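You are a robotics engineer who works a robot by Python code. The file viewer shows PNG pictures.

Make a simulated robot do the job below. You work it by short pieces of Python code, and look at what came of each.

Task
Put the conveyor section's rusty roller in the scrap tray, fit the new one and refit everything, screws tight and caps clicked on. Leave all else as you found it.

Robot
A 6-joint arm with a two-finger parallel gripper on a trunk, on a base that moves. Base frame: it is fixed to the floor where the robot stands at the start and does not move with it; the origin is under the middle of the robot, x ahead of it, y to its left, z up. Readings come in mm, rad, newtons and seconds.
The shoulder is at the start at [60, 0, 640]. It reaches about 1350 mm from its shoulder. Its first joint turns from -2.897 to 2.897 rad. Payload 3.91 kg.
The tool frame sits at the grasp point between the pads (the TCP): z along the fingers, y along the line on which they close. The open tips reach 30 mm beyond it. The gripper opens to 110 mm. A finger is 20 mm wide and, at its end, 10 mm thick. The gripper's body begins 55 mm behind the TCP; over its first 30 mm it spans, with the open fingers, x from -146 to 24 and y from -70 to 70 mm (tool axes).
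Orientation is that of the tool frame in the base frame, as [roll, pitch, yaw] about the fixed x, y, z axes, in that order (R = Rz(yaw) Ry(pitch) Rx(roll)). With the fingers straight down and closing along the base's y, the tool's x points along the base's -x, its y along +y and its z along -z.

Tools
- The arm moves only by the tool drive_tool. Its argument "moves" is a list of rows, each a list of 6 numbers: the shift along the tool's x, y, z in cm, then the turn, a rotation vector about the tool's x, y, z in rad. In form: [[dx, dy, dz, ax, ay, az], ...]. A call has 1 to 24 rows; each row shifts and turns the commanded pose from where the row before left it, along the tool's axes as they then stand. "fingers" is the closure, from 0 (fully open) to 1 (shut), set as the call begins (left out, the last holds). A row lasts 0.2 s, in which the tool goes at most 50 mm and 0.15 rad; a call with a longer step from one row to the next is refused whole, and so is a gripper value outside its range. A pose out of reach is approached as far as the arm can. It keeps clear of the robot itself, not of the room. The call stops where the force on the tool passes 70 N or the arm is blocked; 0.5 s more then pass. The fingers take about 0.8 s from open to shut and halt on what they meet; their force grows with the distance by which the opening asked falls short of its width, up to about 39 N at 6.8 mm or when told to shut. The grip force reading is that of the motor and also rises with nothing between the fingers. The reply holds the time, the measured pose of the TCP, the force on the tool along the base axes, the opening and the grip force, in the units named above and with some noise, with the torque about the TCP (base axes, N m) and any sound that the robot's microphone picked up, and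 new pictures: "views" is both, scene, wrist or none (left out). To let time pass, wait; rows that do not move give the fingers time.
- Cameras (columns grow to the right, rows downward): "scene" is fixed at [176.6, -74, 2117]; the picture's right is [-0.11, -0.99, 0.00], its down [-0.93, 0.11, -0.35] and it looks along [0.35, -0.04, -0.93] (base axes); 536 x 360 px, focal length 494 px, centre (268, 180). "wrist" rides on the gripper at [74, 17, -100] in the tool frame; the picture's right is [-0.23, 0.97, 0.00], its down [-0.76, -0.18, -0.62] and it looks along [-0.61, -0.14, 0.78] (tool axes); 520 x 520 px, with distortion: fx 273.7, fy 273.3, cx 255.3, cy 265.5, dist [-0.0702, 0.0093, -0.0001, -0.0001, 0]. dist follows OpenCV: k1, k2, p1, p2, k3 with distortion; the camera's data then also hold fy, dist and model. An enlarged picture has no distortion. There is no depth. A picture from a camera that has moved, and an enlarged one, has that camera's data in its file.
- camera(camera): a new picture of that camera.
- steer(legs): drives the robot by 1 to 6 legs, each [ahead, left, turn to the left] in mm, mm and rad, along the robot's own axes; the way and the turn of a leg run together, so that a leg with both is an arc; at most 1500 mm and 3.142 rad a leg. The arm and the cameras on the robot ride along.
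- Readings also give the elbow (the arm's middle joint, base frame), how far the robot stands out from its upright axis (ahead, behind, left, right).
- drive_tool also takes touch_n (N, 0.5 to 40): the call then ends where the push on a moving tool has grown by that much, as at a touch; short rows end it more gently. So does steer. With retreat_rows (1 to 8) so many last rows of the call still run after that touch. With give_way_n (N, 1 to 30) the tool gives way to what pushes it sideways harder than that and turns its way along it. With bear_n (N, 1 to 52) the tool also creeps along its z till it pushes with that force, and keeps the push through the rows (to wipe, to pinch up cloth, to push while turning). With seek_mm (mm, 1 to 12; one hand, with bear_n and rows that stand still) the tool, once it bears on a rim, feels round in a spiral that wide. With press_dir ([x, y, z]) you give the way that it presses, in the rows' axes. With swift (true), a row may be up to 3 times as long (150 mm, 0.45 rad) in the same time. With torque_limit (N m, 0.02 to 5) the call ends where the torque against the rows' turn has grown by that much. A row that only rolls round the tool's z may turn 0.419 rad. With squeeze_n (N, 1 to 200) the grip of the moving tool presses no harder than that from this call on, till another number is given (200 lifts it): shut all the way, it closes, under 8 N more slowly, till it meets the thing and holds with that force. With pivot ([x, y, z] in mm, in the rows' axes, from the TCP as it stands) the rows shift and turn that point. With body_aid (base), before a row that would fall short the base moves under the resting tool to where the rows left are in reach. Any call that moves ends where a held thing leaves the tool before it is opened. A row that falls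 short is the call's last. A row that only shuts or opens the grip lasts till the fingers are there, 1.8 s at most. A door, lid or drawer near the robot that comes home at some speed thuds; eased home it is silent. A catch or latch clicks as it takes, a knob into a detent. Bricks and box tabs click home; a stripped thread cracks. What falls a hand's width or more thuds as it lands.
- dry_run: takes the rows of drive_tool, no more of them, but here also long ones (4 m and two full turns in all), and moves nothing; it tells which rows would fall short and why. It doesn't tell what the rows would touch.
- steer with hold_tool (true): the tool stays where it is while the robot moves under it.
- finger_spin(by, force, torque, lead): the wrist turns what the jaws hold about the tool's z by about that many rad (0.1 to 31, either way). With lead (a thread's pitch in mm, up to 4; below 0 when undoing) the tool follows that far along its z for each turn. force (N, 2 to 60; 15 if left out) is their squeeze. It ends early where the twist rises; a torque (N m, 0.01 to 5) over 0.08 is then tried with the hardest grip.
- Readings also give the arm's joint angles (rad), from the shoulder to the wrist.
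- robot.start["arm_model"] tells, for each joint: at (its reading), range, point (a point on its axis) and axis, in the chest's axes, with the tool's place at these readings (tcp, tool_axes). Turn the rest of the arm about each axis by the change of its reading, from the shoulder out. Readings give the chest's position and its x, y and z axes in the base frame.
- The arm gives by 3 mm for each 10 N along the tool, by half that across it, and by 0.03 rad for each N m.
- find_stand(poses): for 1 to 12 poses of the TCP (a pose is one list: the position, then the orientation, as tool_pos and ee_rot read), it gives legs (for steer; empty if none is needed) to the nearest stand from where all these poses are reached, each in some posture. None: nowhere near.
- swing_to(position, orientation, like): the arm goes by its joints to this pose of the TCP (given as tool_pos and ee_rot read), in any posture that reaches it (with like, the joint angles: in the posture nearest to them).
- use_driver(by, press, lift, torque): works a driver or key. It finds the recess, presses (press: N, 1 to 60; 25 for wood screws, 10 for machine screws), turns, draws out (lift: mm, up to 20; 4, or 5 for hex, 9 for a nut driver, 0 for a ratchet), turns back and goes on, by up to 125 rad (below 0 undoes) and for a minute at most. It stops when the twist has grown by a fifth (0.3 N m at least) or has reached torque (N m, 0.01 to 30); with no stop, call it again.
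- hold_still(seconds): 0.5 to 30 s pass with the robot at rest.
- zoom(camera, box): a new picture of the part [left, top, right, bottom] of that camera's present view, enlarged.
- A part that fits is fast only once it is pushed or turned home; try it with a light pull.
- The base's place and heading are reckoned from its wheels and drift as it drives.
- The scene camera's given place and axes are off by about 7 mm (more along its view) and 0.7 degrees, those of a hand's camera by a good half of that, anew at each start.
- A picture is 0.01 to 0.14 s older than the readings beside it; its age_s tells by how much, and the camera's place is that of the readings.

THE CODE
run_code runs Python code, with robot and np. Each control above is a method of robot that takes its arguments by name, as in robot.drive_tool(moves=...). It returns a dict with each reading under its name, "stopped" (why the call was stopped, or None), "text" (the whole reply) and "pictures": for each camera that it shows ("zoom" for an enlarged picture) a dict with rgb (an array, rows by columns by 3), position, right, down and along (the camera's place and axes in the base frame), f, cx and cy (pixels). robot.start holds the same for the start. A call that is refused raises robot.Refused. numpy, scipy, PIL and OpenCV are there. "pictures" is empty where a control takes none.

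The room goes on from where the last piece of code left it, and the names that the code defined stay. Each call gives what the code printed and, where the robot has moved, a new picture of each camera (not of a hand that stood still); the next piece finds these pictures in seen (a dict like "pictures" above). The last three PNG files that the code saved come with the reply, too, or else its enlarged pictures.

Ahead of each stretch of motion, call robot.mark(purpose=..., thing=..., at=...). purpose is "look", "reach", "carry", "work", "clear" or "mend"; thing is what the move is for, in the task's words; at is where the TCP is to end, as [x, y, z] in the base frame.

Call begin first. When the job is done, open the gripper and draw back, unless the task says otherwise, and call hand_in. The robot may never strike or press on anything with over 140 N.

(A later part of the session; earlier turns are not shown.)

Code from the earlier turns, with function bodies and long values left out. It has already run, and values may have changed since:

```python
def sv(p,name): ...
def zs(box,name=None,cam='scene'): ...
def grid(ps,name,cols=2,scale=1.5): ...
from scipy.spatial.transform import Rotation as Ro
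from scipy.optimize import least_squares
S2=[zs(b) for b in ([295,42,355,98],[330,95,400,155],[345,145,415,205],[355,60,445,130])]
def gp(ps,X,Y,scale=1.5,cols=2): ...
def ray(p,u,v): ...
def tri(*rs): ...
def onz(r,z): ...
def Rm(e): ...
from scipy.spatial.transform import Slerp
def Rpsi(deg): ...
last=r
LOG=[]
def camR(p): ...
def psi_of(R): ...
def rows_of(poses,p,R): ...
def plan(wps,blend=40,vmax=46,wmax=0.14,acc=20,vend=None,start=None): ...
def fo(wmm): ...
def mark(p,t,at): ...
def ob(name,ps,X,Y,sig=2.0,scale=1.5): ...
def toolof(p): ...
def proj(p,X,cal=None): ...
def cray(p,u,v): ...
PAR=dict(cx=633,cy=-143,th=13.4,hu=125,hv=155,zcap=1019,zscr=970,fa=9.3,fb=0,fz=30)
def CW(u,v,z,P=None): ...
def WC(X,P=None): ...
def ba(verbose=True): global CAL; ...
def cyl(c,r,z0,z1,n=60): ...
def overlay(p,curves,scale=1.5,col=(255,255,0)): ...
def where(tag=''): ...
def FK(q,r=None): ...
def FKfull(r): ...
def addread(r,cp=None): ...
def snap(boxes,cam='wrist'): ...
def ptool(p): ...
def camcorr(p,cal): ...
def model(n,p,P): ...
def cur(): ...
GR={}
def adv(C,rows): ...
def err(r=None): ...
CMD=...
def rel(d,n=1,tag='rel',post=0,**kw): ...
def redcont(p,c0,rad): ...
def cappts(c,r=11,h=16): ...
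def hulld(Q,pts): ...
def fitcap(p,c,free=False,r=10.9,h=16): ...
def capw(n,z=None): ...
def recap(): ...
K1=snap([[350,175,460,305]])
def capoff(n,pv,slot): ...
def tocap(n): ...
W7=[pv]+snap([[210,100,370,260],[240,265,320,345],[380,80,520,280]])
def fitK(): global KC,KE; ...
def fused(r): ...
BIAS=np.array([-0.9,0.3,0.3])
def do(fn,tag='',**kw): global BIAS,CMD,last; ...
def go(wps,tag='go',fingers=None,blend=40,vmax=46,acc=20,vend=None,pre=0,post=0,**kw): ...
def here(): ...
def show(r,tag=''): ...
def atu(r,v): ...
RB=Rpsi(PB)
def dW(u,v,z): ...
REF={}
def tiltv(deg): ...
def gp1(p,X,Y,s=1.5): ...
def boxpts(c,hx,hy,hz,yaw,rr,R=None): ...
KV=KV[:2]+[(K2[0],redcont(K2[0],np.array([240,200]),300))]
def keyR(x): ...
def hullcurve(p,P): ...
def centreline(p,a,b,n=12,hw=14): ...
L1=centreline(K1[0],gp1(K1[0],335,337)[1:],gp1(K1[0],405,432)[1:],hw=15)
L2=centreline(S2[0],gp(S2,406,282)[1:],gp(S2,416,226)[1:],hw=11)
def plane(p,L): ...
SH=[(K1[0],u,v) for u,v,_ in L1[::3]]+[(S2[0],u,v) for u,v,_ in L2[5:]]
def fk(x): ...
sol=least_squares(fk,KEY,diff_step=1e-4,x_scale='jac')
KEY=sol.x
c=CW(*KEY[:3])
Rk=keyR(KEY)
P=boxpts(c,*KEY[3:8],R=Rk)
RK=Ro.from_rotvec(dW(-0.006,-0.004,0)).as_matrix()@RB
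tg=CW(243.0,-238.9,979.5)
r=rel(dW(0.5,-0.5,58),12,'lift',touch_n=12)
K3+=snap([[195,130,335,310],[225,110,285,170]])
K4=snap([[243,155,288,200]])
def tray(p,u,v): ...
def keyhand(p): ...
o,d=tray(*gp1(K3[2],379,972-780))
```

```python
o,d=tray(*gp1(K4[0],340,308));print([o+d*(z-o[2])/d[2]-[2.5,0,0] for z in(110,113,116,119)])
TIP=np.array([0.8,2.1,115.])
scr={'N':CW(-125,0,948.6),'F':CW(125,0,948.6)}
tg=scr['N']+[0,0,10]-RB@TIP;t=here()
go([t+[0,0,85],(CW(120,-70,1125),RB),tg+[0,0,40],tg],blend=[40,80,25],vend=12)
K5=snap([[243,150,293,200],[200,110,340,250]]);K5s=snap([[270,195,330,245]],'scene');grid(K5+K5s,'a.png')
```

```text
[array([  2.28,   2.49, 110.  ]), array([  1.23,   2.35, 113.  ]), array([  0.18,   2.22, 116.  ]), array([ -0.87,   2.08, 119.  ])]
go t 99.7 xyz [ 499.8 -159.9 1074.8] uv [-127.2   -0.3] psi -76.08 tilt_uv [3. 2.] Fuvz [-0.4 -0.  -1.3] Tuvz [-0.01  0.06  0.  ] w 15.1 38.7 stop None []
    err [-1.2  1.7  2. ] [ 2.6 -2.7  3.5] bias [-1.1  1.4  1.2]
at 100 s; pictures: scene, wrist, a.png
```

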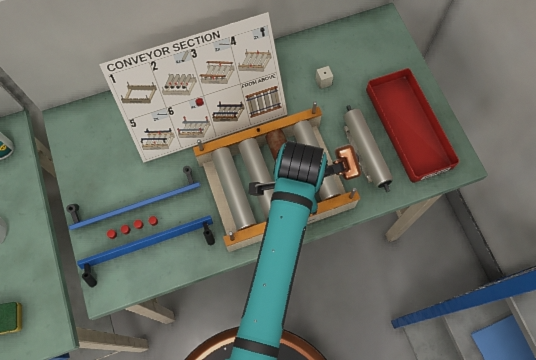

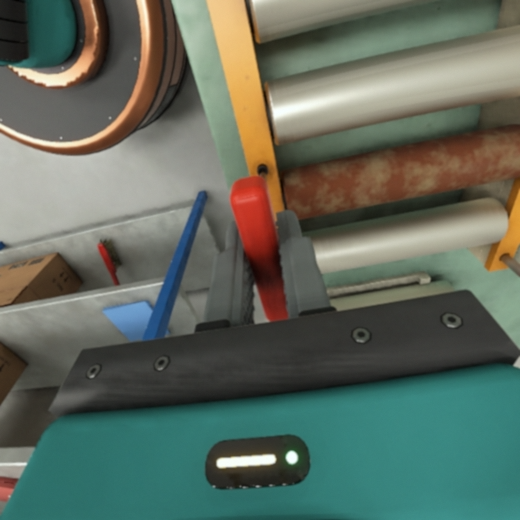

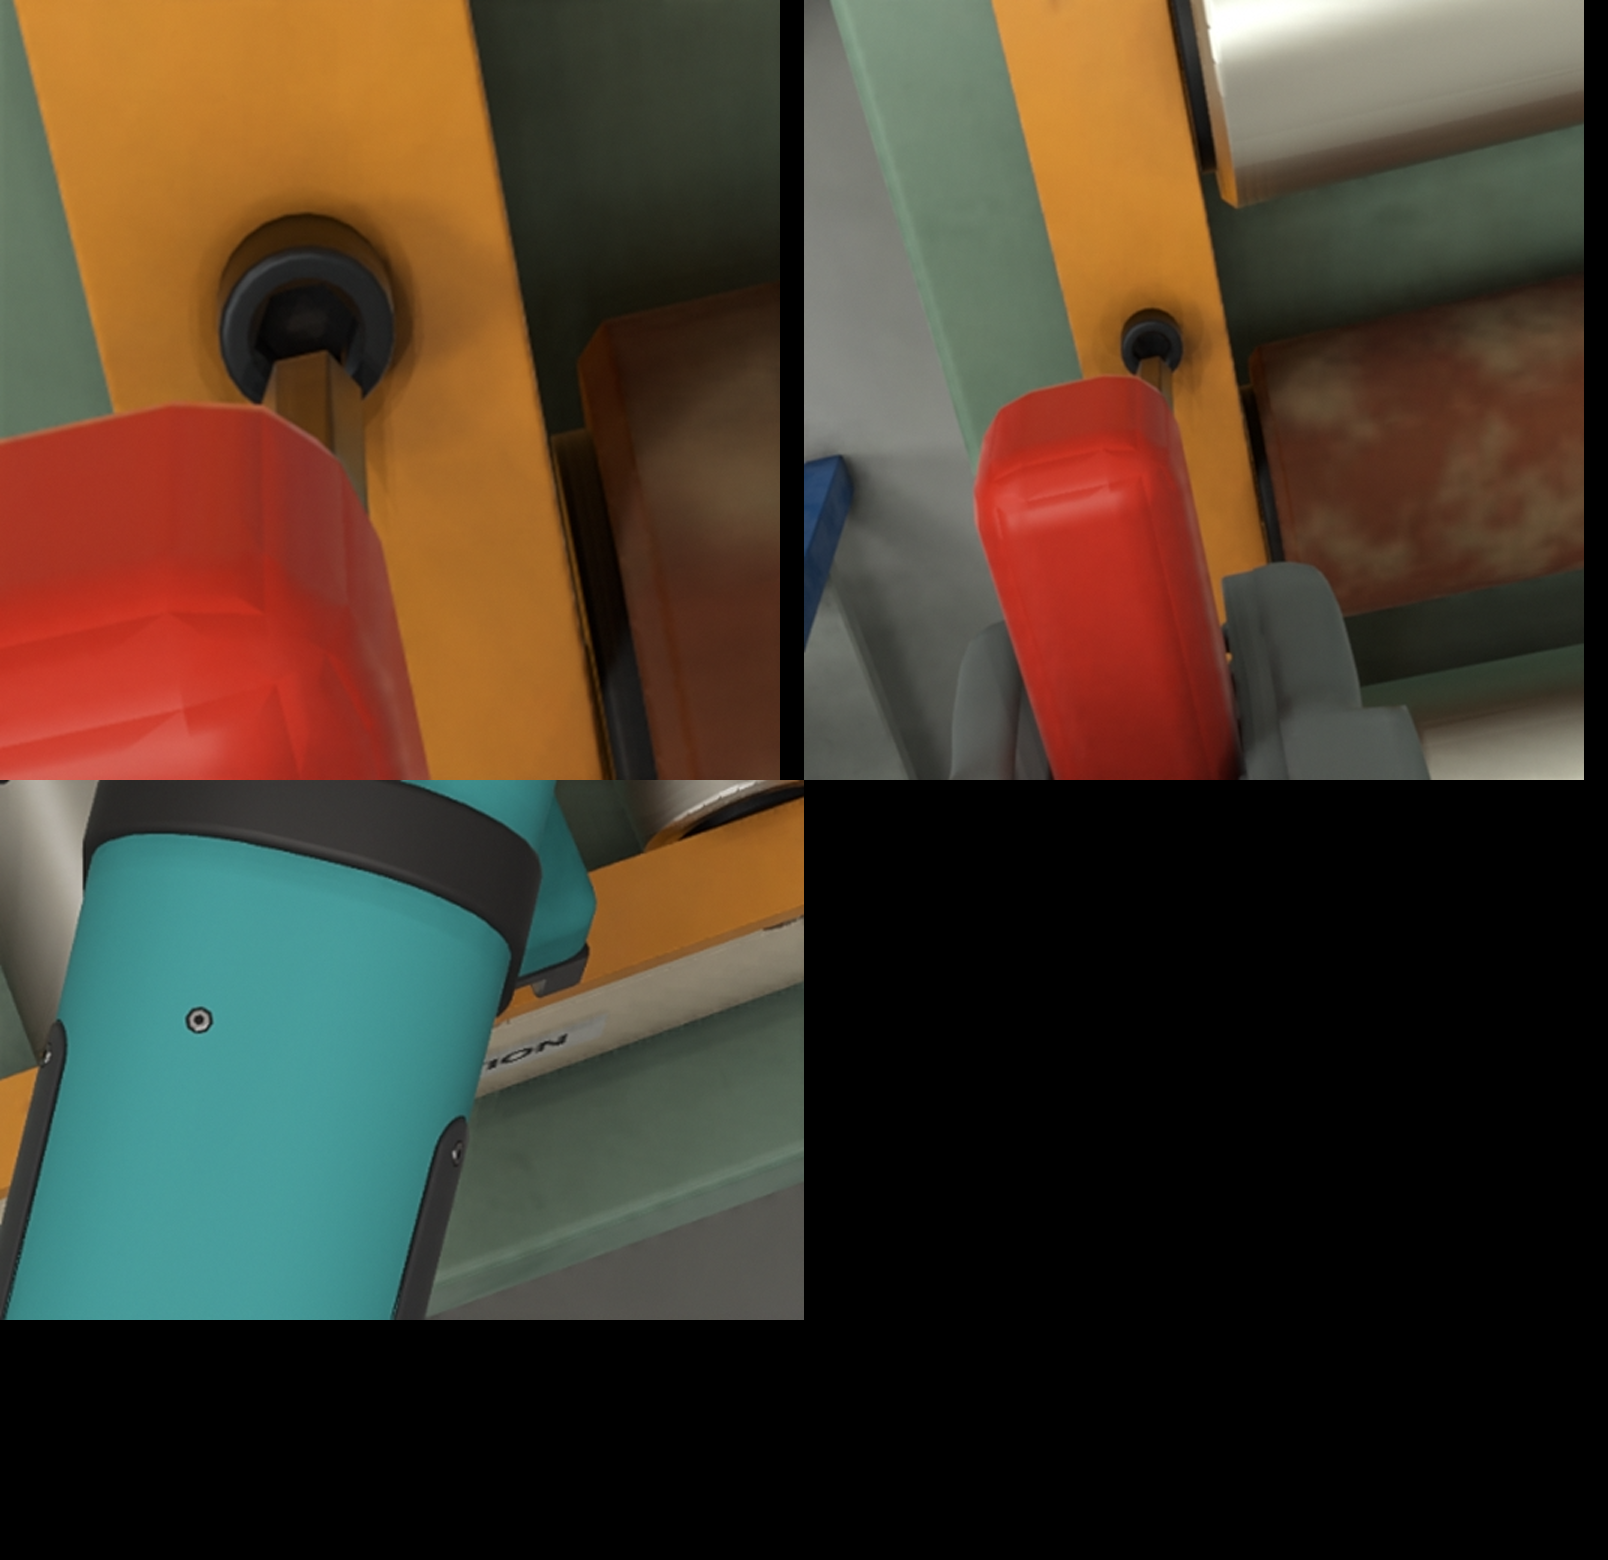

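```python
print('keeper thickness',atu(cray(*gp(W7,929,293)),175),atu(cray(*gp(W7,932,277)),175),atu(cray(*gp(W7,1075,262)),175),atu(cray(*gp(W7,1071,243)),175))
sN=onz(cray(*gp1(K5[0],306,333)),948.6);t,Rt=cur();print(WC(sN),Rt.T@(sN-t))
o,d=tray(*gp1(K5[0],301,356));print(o+d*(115-o[2])/d[2]-[2.5,0,0])
dl=sN+[0,0,7]-(t+Rt@np.array([0.6,2.2,115]));print(dl)
mark('work','screw (near)',here()+dl)
rel(dl,2,'aim')
r=do(robot.use_driver,'undo',by=-25,press=10,lift=5)
print(r['text'])
K6=snap([[243,150,293,200],[200,110,340,250]]);grid(K6,'a.png')
```

```text
keeper thickness [-136.7  175.   943.4] [-136.53  175.    935.08] [-113.43  175.    946.05] [-113.54  175.    935.44]
[-124.78    0.28  948.6 ] [  0.35   2.   126.25]
[  0.6   2.  115. ]
[-0.1  -0.26 -4.26]
aim t 100.5 xyz [ 500.  -160.5 1070.7] uv [-127.2   -0.9] psi -76.08 tilt_uv [3. 1.] Fuvz [-0.3  0.3  0.2] Tuvz [0.03 0.03 0.  ] w 15.1 39.1 stop None []
    err [-0.9  1.5  2.2] [ 1.8 -2.5  3.4] bias [-1.   1.4  1.6]
undo t 163.0 xyz [ 503.1 -159.2 1072.6] uv [-123.8   -0.3] psi 113.50 tilt_uv [ -7. -15.] Fuvz [ 0.6  0.3 -0.3] Tuvz [ 0.03 -0.01  0.01] w 15.1 39.0 stop None ['turned: -2.81']
    err [-1.   1.4  1.6] [0. 0. 0.] bias [-1.   1.4  1.6]
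clock: 163.0
tool_pos: [503.1, -159.6, 1073.3]
ee_rot: [3.13, -0.014, -1.161]
ft_force: [0.5, 0.4, -0.3]
torque: [0.03, 0.0, 0.01]
gripper_width: 15.1
grip_force: 39.0
joint angles: [0.337, -0.211, 0.0, 1.775, -0.017, 1.573, -2.318]
elbow: [-13.7, 25.7, 1231.1]
robot x, y, heading: [1.9, -2.7, 0.003]
stands out: [565.0, 305.0, 305.0, 305.0]
chest position: [60.4, 0.6, 639.1]
chest axes: [[1.0, 0.0, -0.0019], [0.0, 1.0, 0.0003], [0.0019, -0.0003, 1.0]]
turned: -2.81
at 163 s; pictures: scene, wrist, a.png
```

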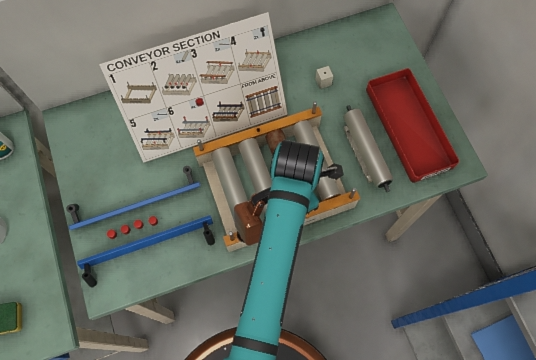

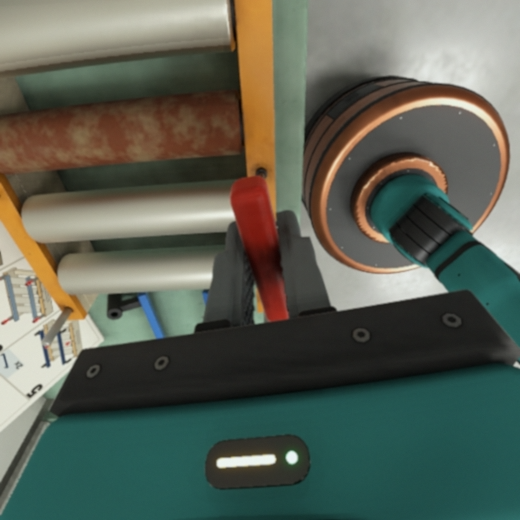

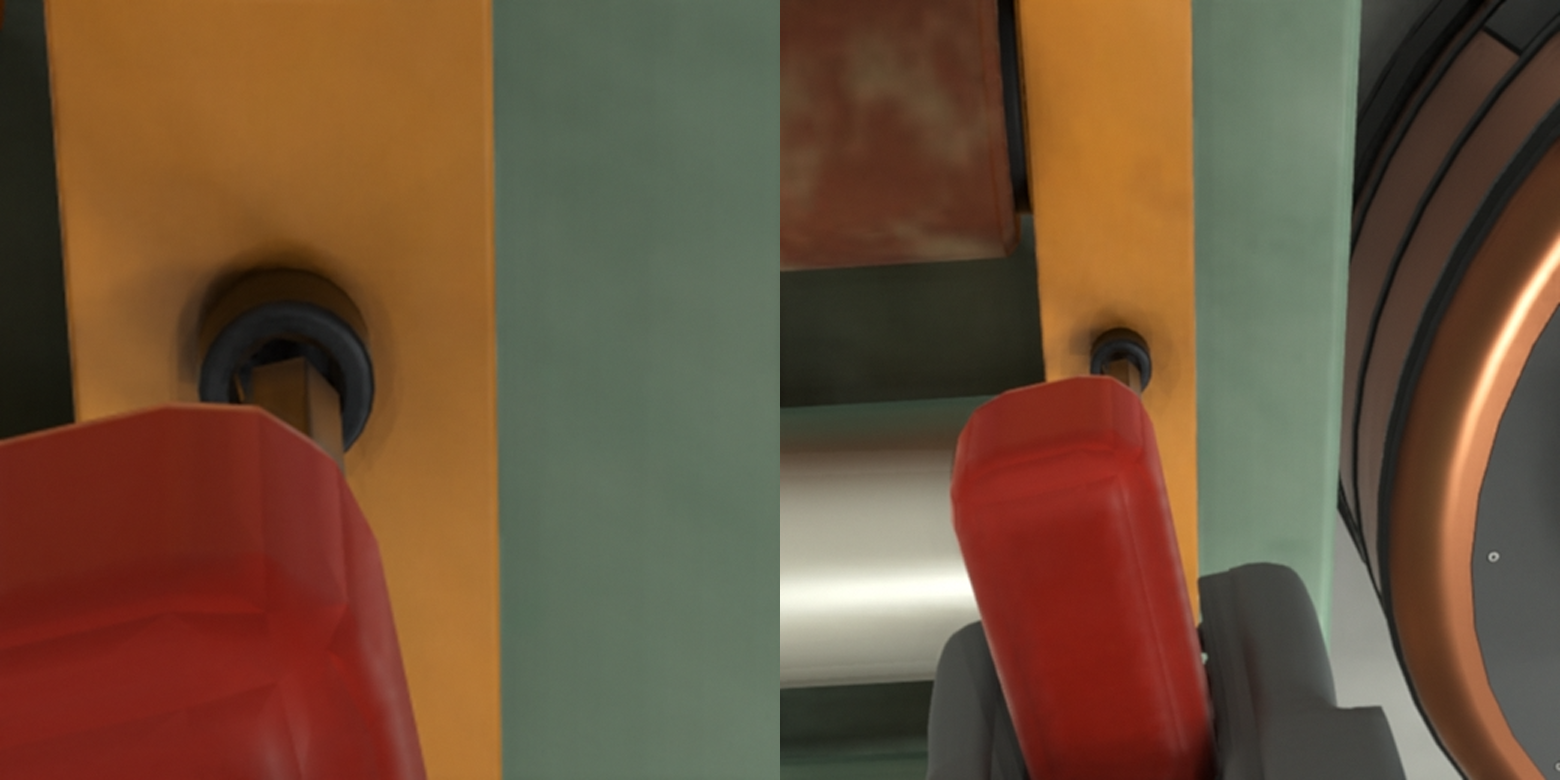

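```python
o,d=tray(*gp1(K6[0],278,364));print('tip',o+d*(115-o[2])/d[2]-[2.5,0,0])
t,Rt=cur();sN2=onz(cray(*gp1(K6[0],287,385)),949.0);print(WC(sN2),Rt.T@(sN2-t))
print(keyhand(snap([[195,130,335,310]])[0]))
print([l for l in LOG[-1][2]['text'].split('\n')][-3:],LOG[-2][2]['joint angles'])
def gam(p,g=0.5):
    q=dict(p);q['rgb']=(255*(p['rgb']/255.)**g).astype(np.uint8);return q
K7=snap([[247,160,277,190]]);grid([gam(K7[0]),gam(K5[0])],'a.png')
print(robot.dry_run(moves=[[0,0,0,0,0,2.618]]*2)['text'])
```

```text
tip [  0.46   0.72 115.  ]
[-125.44   -1.05  949.  ] [ -1.31   0.5  123.62]
[ 1.03 -0.    1.68 -0.36  9.83]
['chest position: [60.4, 0.6, 639.1]', 'chest axes: [[1.0, 0.0, -0.0019], [0.0, 1.0, 0.0003], [0.0019, -0.0003, 1.0]]', 'turned: -2.81'] [0.353, -0.215, 0.0, 1.782, 0.003, 1.571, 0.976]
every row is in reach
at 163 s; pictures: scene, wrist, a.png
```

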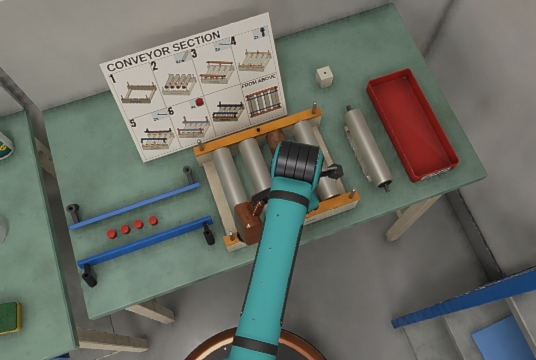

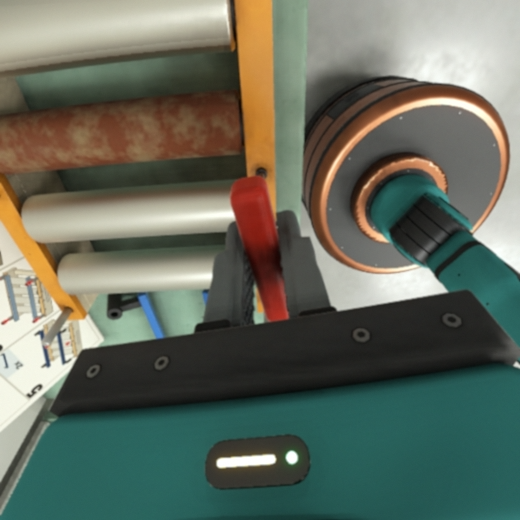

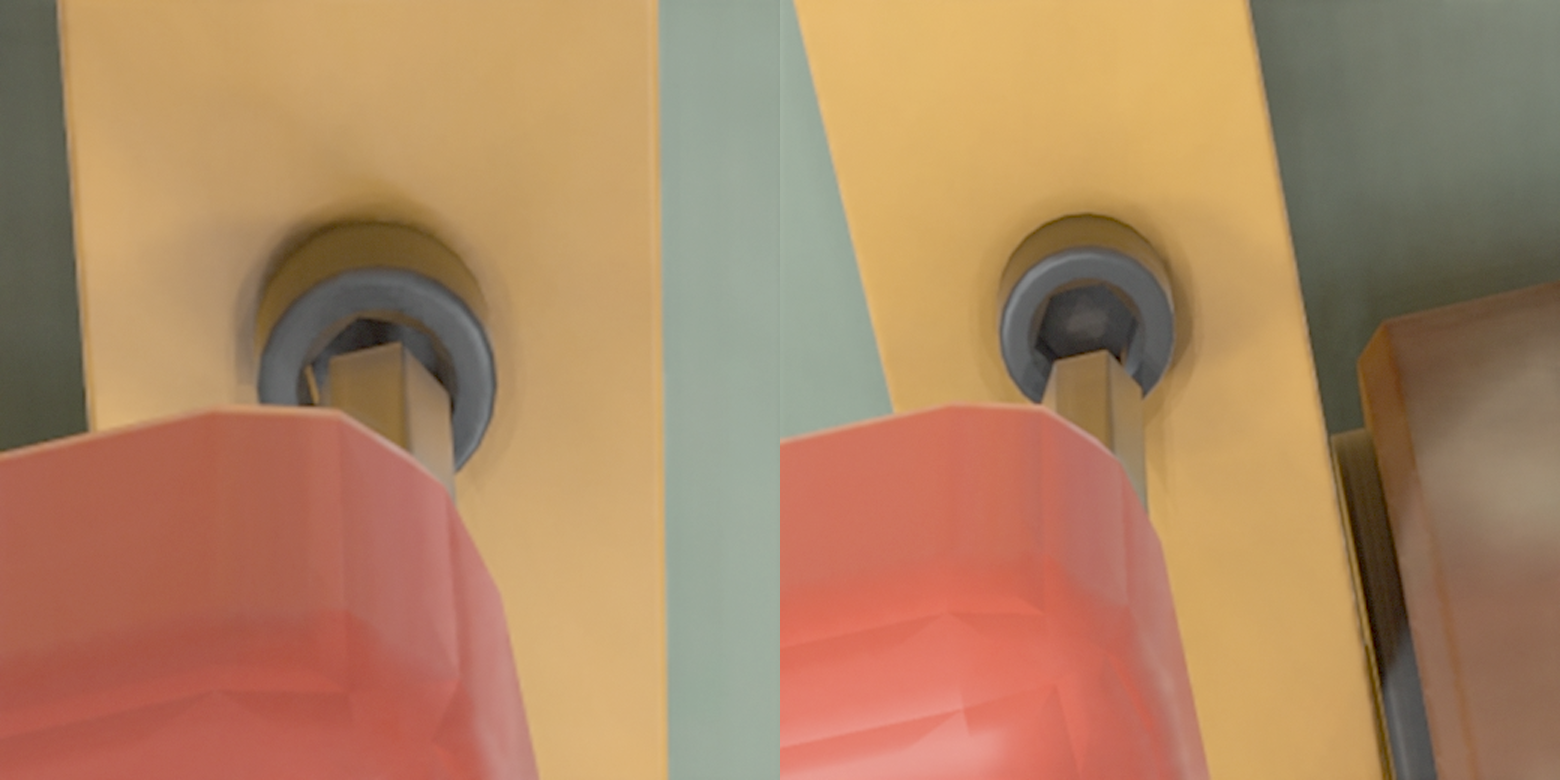

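```python
TIP=np.array([0.5,0.6,115.])
scr['N']=CW(-125.1,-0.3,949.0)
def rolls(a):
    n=int(np.ceil(abs(a)/0.41));return [[0.,0.,0.,0.,0.,float(a/n)]]*n
def rowsto(p,R,n=1,C=None):
    C=C or CMD;p=np.array(p)-BIAS
    sl=Slerp([0,1],Ro.from_matrix([C[1],R]))
    return rows_of([(C[0]+(p-C[0])*(k+1)/n,sl((k+1)/n).as_matrix()) for k in range(n)],*C)
ps=psi_of(cur()[1]);print(ps)
R1=Rpsi(ps);R2=Rpsi(ps-300)
mark('work','screw (near)',scr['N']-R2@TIP)
rows=rowsto(scr['N']+[0,0,8]-R2@TIP,R1)+rolls(np.radians(300))
do(robot.drive_tool,'back',moves=rows);print(last['joint angles'])
K8=snap([[247,155,282,190]]);grid([gam(K8[0])],'a.png')
```

```text
113.49801903558789
back t 166.4 xyz [ 501.1 -158.2 1072.7] uv [-125.5    1. ] psi 173.39 tilt_uv [ 3. -3.] Fuvz [ 0.7 -0.1 -1. ] Tuvz [-0.02 -0.   -0.01] w 15.1 39.5 stop None []
    err [-1.3  2.   2.2] [-1.9 -3.5 -1.9] bias [-1.1  1.6  1.8]
[0.346, -0.215, 0.0, 1.778, 0.0, 1.571, 2.911]
at 166 s; pictures: scene, wrist, a.png
```

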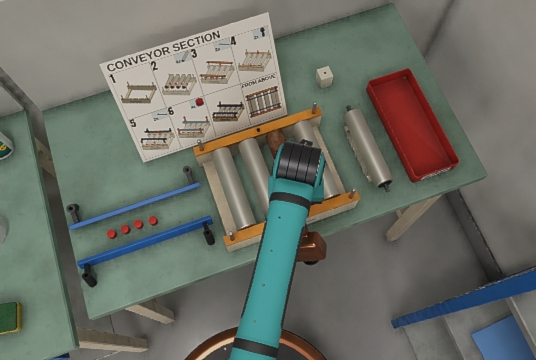

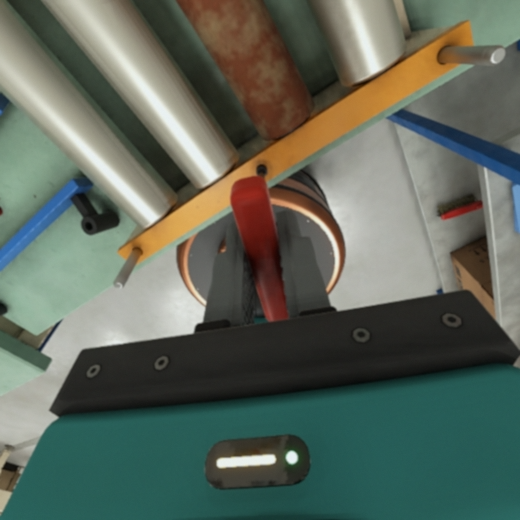

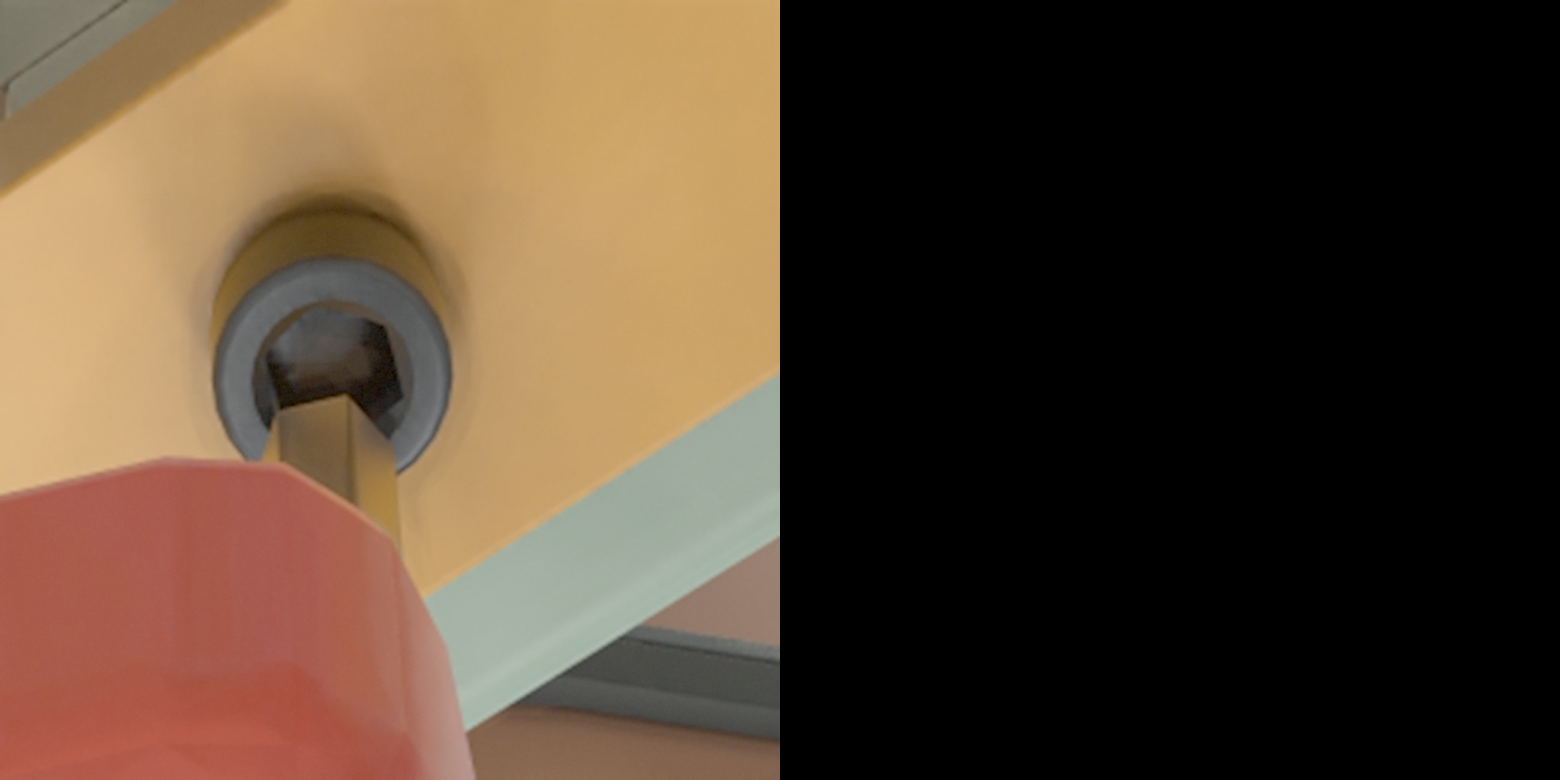

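```python
t,Rt=cur();s_=onz(cray(*gp1(K8[0],333,371)),949.0);print(WC(s_),Rt.T@(s_-t))
dl=s_-(t+Rt@TIP);dl[2]=0;print(dl)
rows=rowsto(here()+dl+[0,0,-3],CMD[1])+[[0,0,0.2,0,0,0]]*7
do(robot.drive_tool,'set',moves=rows,touch_n=6)
K9=snap([[247,155,282,190]]);grid([gam(K9[0])],'a.png')
```

```text
[-124.62   -0.96  949.  ] [  1.06   1.39 123.67]
[ 0.49 -0.86  0.  ]
set t 168.0 xyz [ 502.4 -159.3 1066.6] uv [-124.5   -0.3] psi 173.57 tilt_uv [12. -1.] Fuvz [ 0.6  0.5 -0.4] Tuvz [-0.01 -0.16  0.03] w 15.1 38.8 stop stopped in row 5: the force on the tool changed by as much as was asked []
    err [-0.5  1.8  1.8] [  2.  -12.3   1.3] bias [-1.1  1.6  1.8]
at 168 s; pictures: scene, wrist, a.png
```

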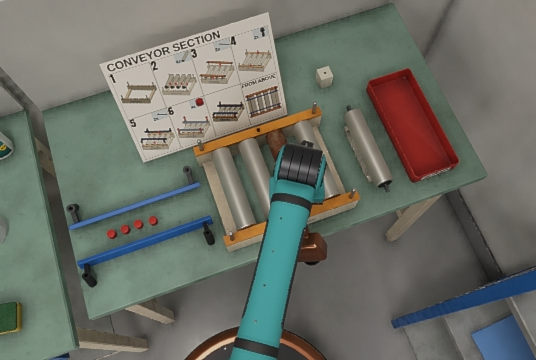

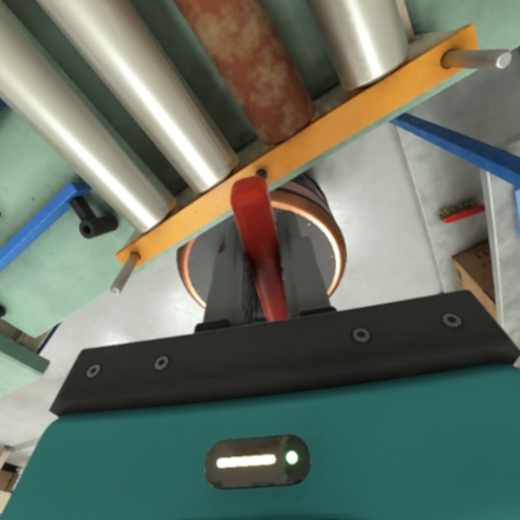

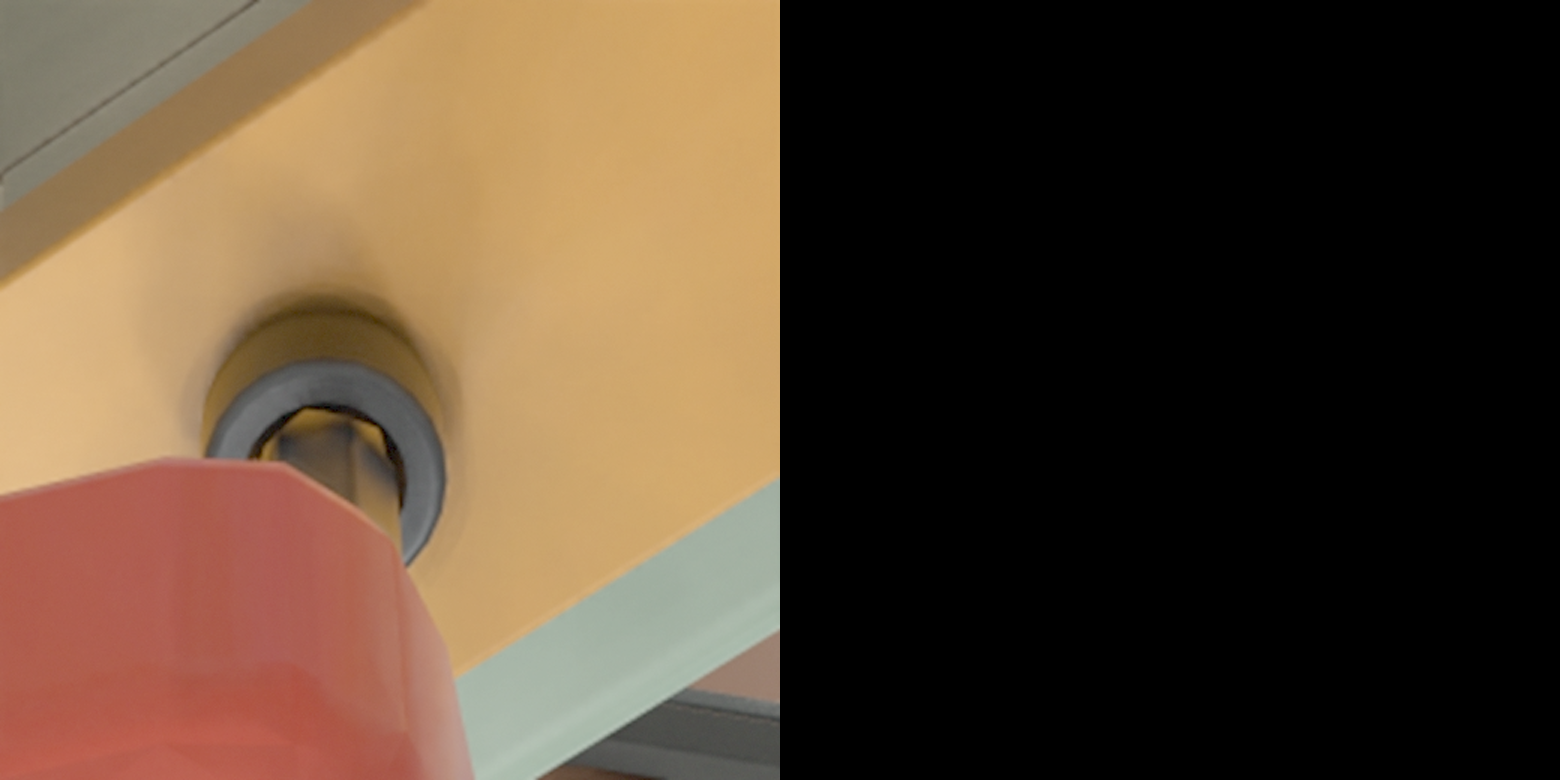

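```python
t,Rt=cur();s_=onz(cray(*gp1(K9[0],325,474)),949.0);print(WC(s_),Rt.T@(s_-t))
ax=CW(-124.3,-0.5,0)
rows=rowsto([ax[0],ax[1],here()[2]-2.5],CMD[1])+rolls(-np.radians(300))
do(robot.drive_tool,'turn',moves=rows,torque_limit=0.8);print(last['joint angles'])
K10=snap([[247,155,282,190]]);grid([gam(K10[0])],'a.png')
```

```text
[-123.97   -0.64  949.  ] [ -0.75   0.51 117.57]
turn t 171.4 xyz [ 501.2 -159.2 1066.8] uv [-125.7    0. ] psi 113.60 tilt_uv [ 9. -6.] Fuvz [ 1.3 -2.   7.7] Tuvz [-0.21 -0.13 -0.03] w 15.1 38.6 stop None []
    err [-2.6  1.8  4.5] [ -4.  -10.6   1.8] bias [-1.1  1.6  1.8]
[0.347, -0.216, 0.0, 1.791, 0.0, 1.555, -2.33]
at 171 s; pictures: scene, wrist, a.png
```

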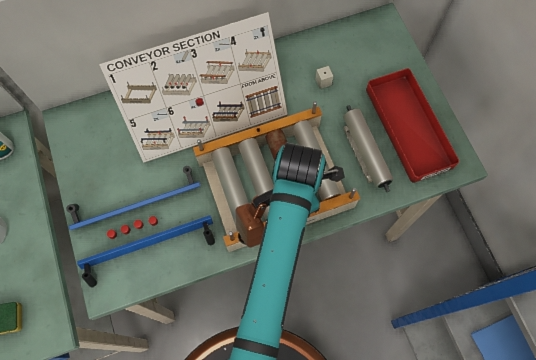

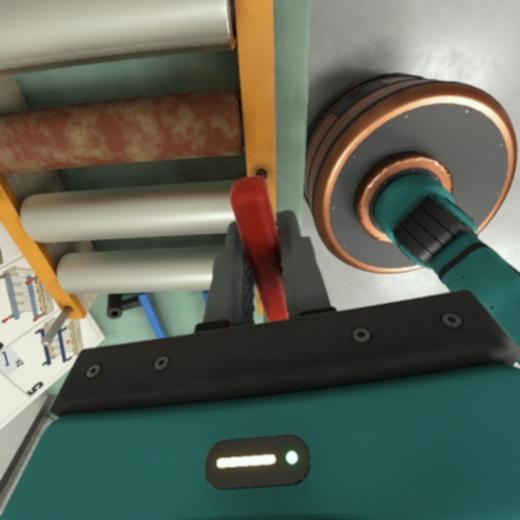

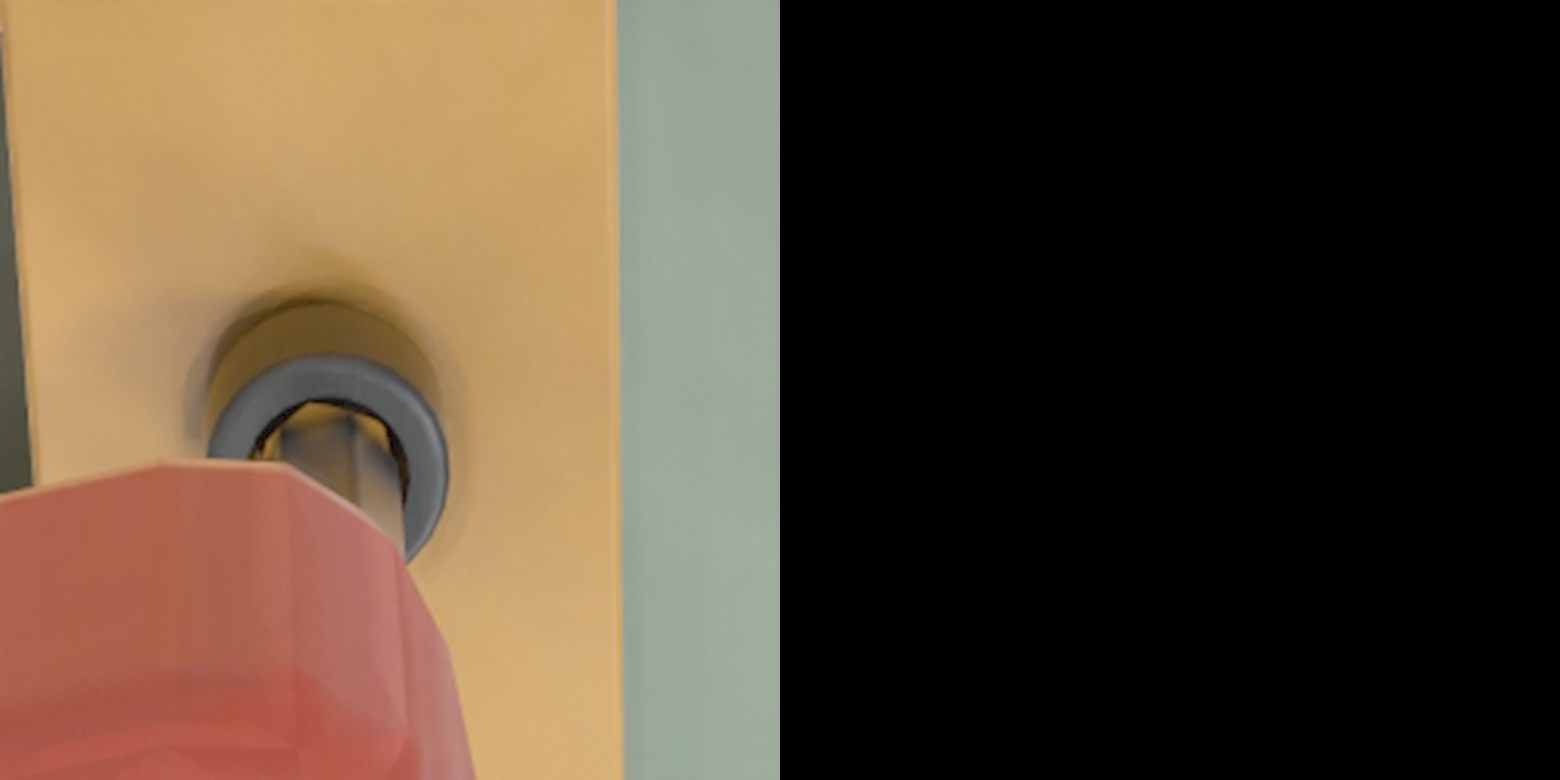

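```python
do(robot.drive_tool,'turn',moves=[[0,0,0,0,0,-0.175]]*3+[[0]*6]*2,torque_limit=0.8);print(last['joint angles'])
K11=snap([[247,155,282,190]]);grid([gam(K10[0]),gam(K11[0])],'a.png')
```

```text
turn t 172.6 xyz [ 501.6 -160.3 1066.3] uv [-125.6   -1. ] psi 143.47 tilt_uv [14. -0.] Fuvz [ 1.1 -0.9  8.1] Tuvz [-0.   -0.1  -0.03] w 15.1 39.0 stop None []
    err [-2.2  0.8  4. ] [  3.4 -13.9  -1.8] bias [-1.1  1.6  1.8]
[0.353, -0.216, 0.0, 1.791, 0.009, 1.553, -2.857]
at 173 s; pictures: scene, wrist, a.png
```

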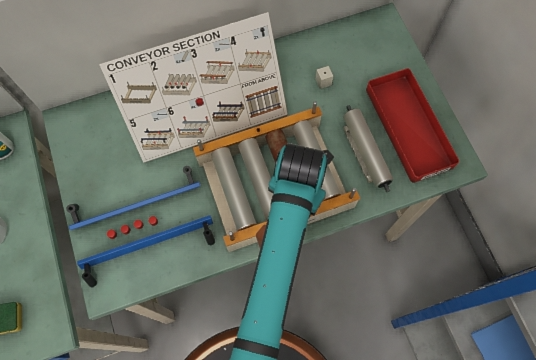

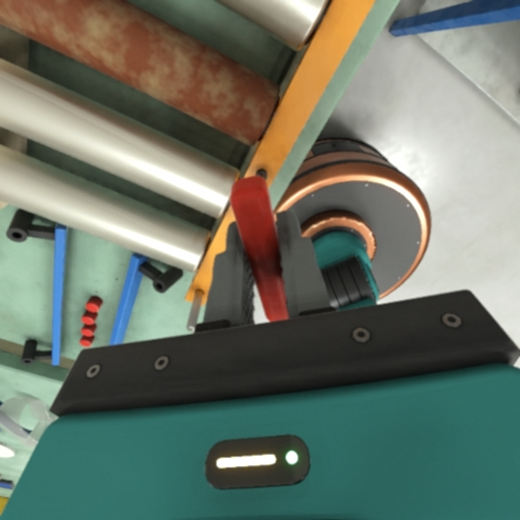

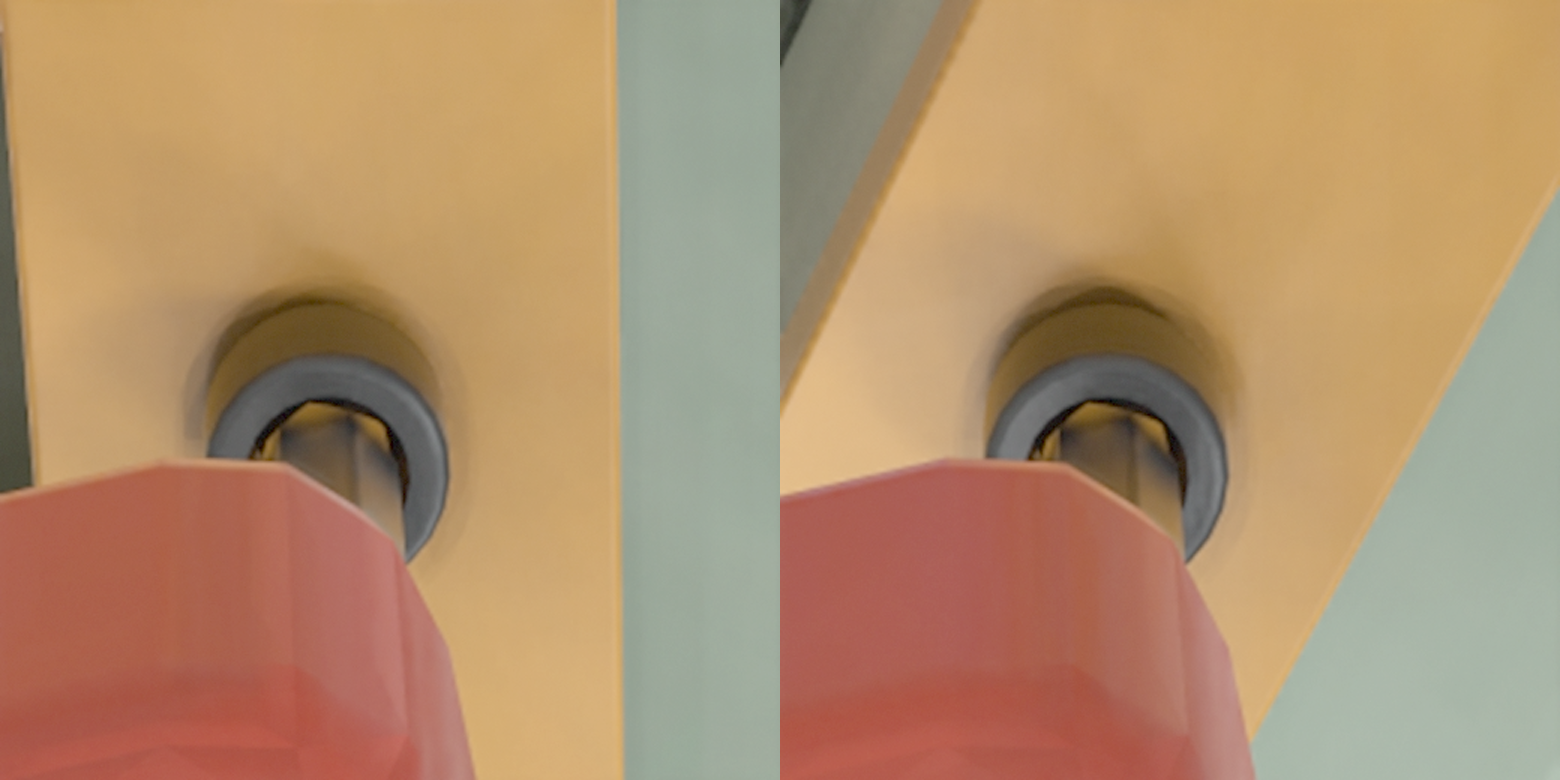

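```python
HS=[]
def height(r): 
    F=r.get('mean force',r['ft_force'])[2]; return (CMD[0]+BIAS)[2]+0.3*F,F
def stroke(ax,sgn,dz,lift=7.5,ang=300,tl=0.8,back=300):
    global BIAS
    b0=BIAS.copy();z=here()[2]
    rows=rowsto([here()[0],here()[1],z+lift*0.65],CMD[1])
    C=adv(CMD,rows);rows+=rowsto([ax[0],ax[1],z+lift],CMD[1],1,C)+rolls(-sgn*np.radians(back))
    C=adv(CMD,rows);rows+=[[0.]*6]+rowsto([ax[0],ax[1],z+dz],C[1],2,C)
    r=do(robot.drive_tool,'back',moves=rows);BIAS=b0;h0=height(r)
    pa=snap([[247,155,282,190]])[0]
    if r['stopped'] or h0[1]>16 : print('NOT SEATED?',h0);return None,pa
    r=do(robot.drive_tool,'turn',moves=rolls(sgn*np.radians(ang)),torque_limit=tl);BIAS=b0;h1=height(r)
    HS.append((h0,h1));print('   h',np.round(h0,2),np.round(h1,2),'j7',r['joint angles'][-1])
    return r,pa
print(height(last))
ax=CW(-123.7,0.1,0);PA=[]
for i in range(2):
    r,pa=stroke(ax,-1,0.8);PA.append(pa)
    if r is None or r['stopped']: break
K12=snap([[247,155,282,190],[215,130,315,230]]);grid([gam(p) for p in PA+K12],'a.png')
```

```text
(np.float64(1066.506818374948), 8.08)
back t 176.5 xyz [ 502.8 -158.7 1067.1] uv [-124.     0.2] psi -156.49 tilt_uv [5. 2.] Fuvz [0.8 1.1 4.2] Tuvz [0.03 0.   0.  ] w 15.1 39.0 stop None []
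    err [-1.4  1.7  4. ] [ 2.8 -4.8 -1.2] bias [-1.2  1.7  2.6]
turn t 179.6 xyz [ 502.1 -158.8 1067.8] uv [-124.7    0.2] psi 143.74 tilt_uv [ 5. -9.] Fuvz [-0.8 -0.6  8.5] Tuvz [-0.15  0.07 -0.04] w 15.1 38.5 stop None []
    err [-2.1  1.5  4.8] [-7.3 -6.7  2.8] bias [-1.1  1.6  1.8]
   h [1066.14    4.2 ] [1067.43    8.5 ] j7 -2.85
back t 183.5 xyz [ 502.8 -159.4 1067.9] uv [-124.2   -0.5] psi -156.17 tilt_uv [1. 6.] Fuvz [-0.9  0.   5.5] Tuvz [ 0.05  0.05 -0.03] w 15.1 38.6 stop None []
    err [-1.4  1.   4. ] [6.3 0.  4.4] bias [-1.1  1.6  1.8]
turn t 186.6 xyz [ 502.  -158.6 1068.9] uv [-124.8    0.4] psi 143.61 tilt_uv [ 3. -5.] Fuvz [-0.5 -0.6  9.2] Tuvz [-0.07  0.11 -0.02] w 15.1 39.0 stop None []
    err [-2.2  1.7  5. ] [-4.2 -3.6  0.5] bias [-1.1  1.6  1.8]
   h [1067.33    5.5 ] [1068.44    9.2 ] j7 -2.85
at 187 s; pictures: scene, wrist, a.png
```

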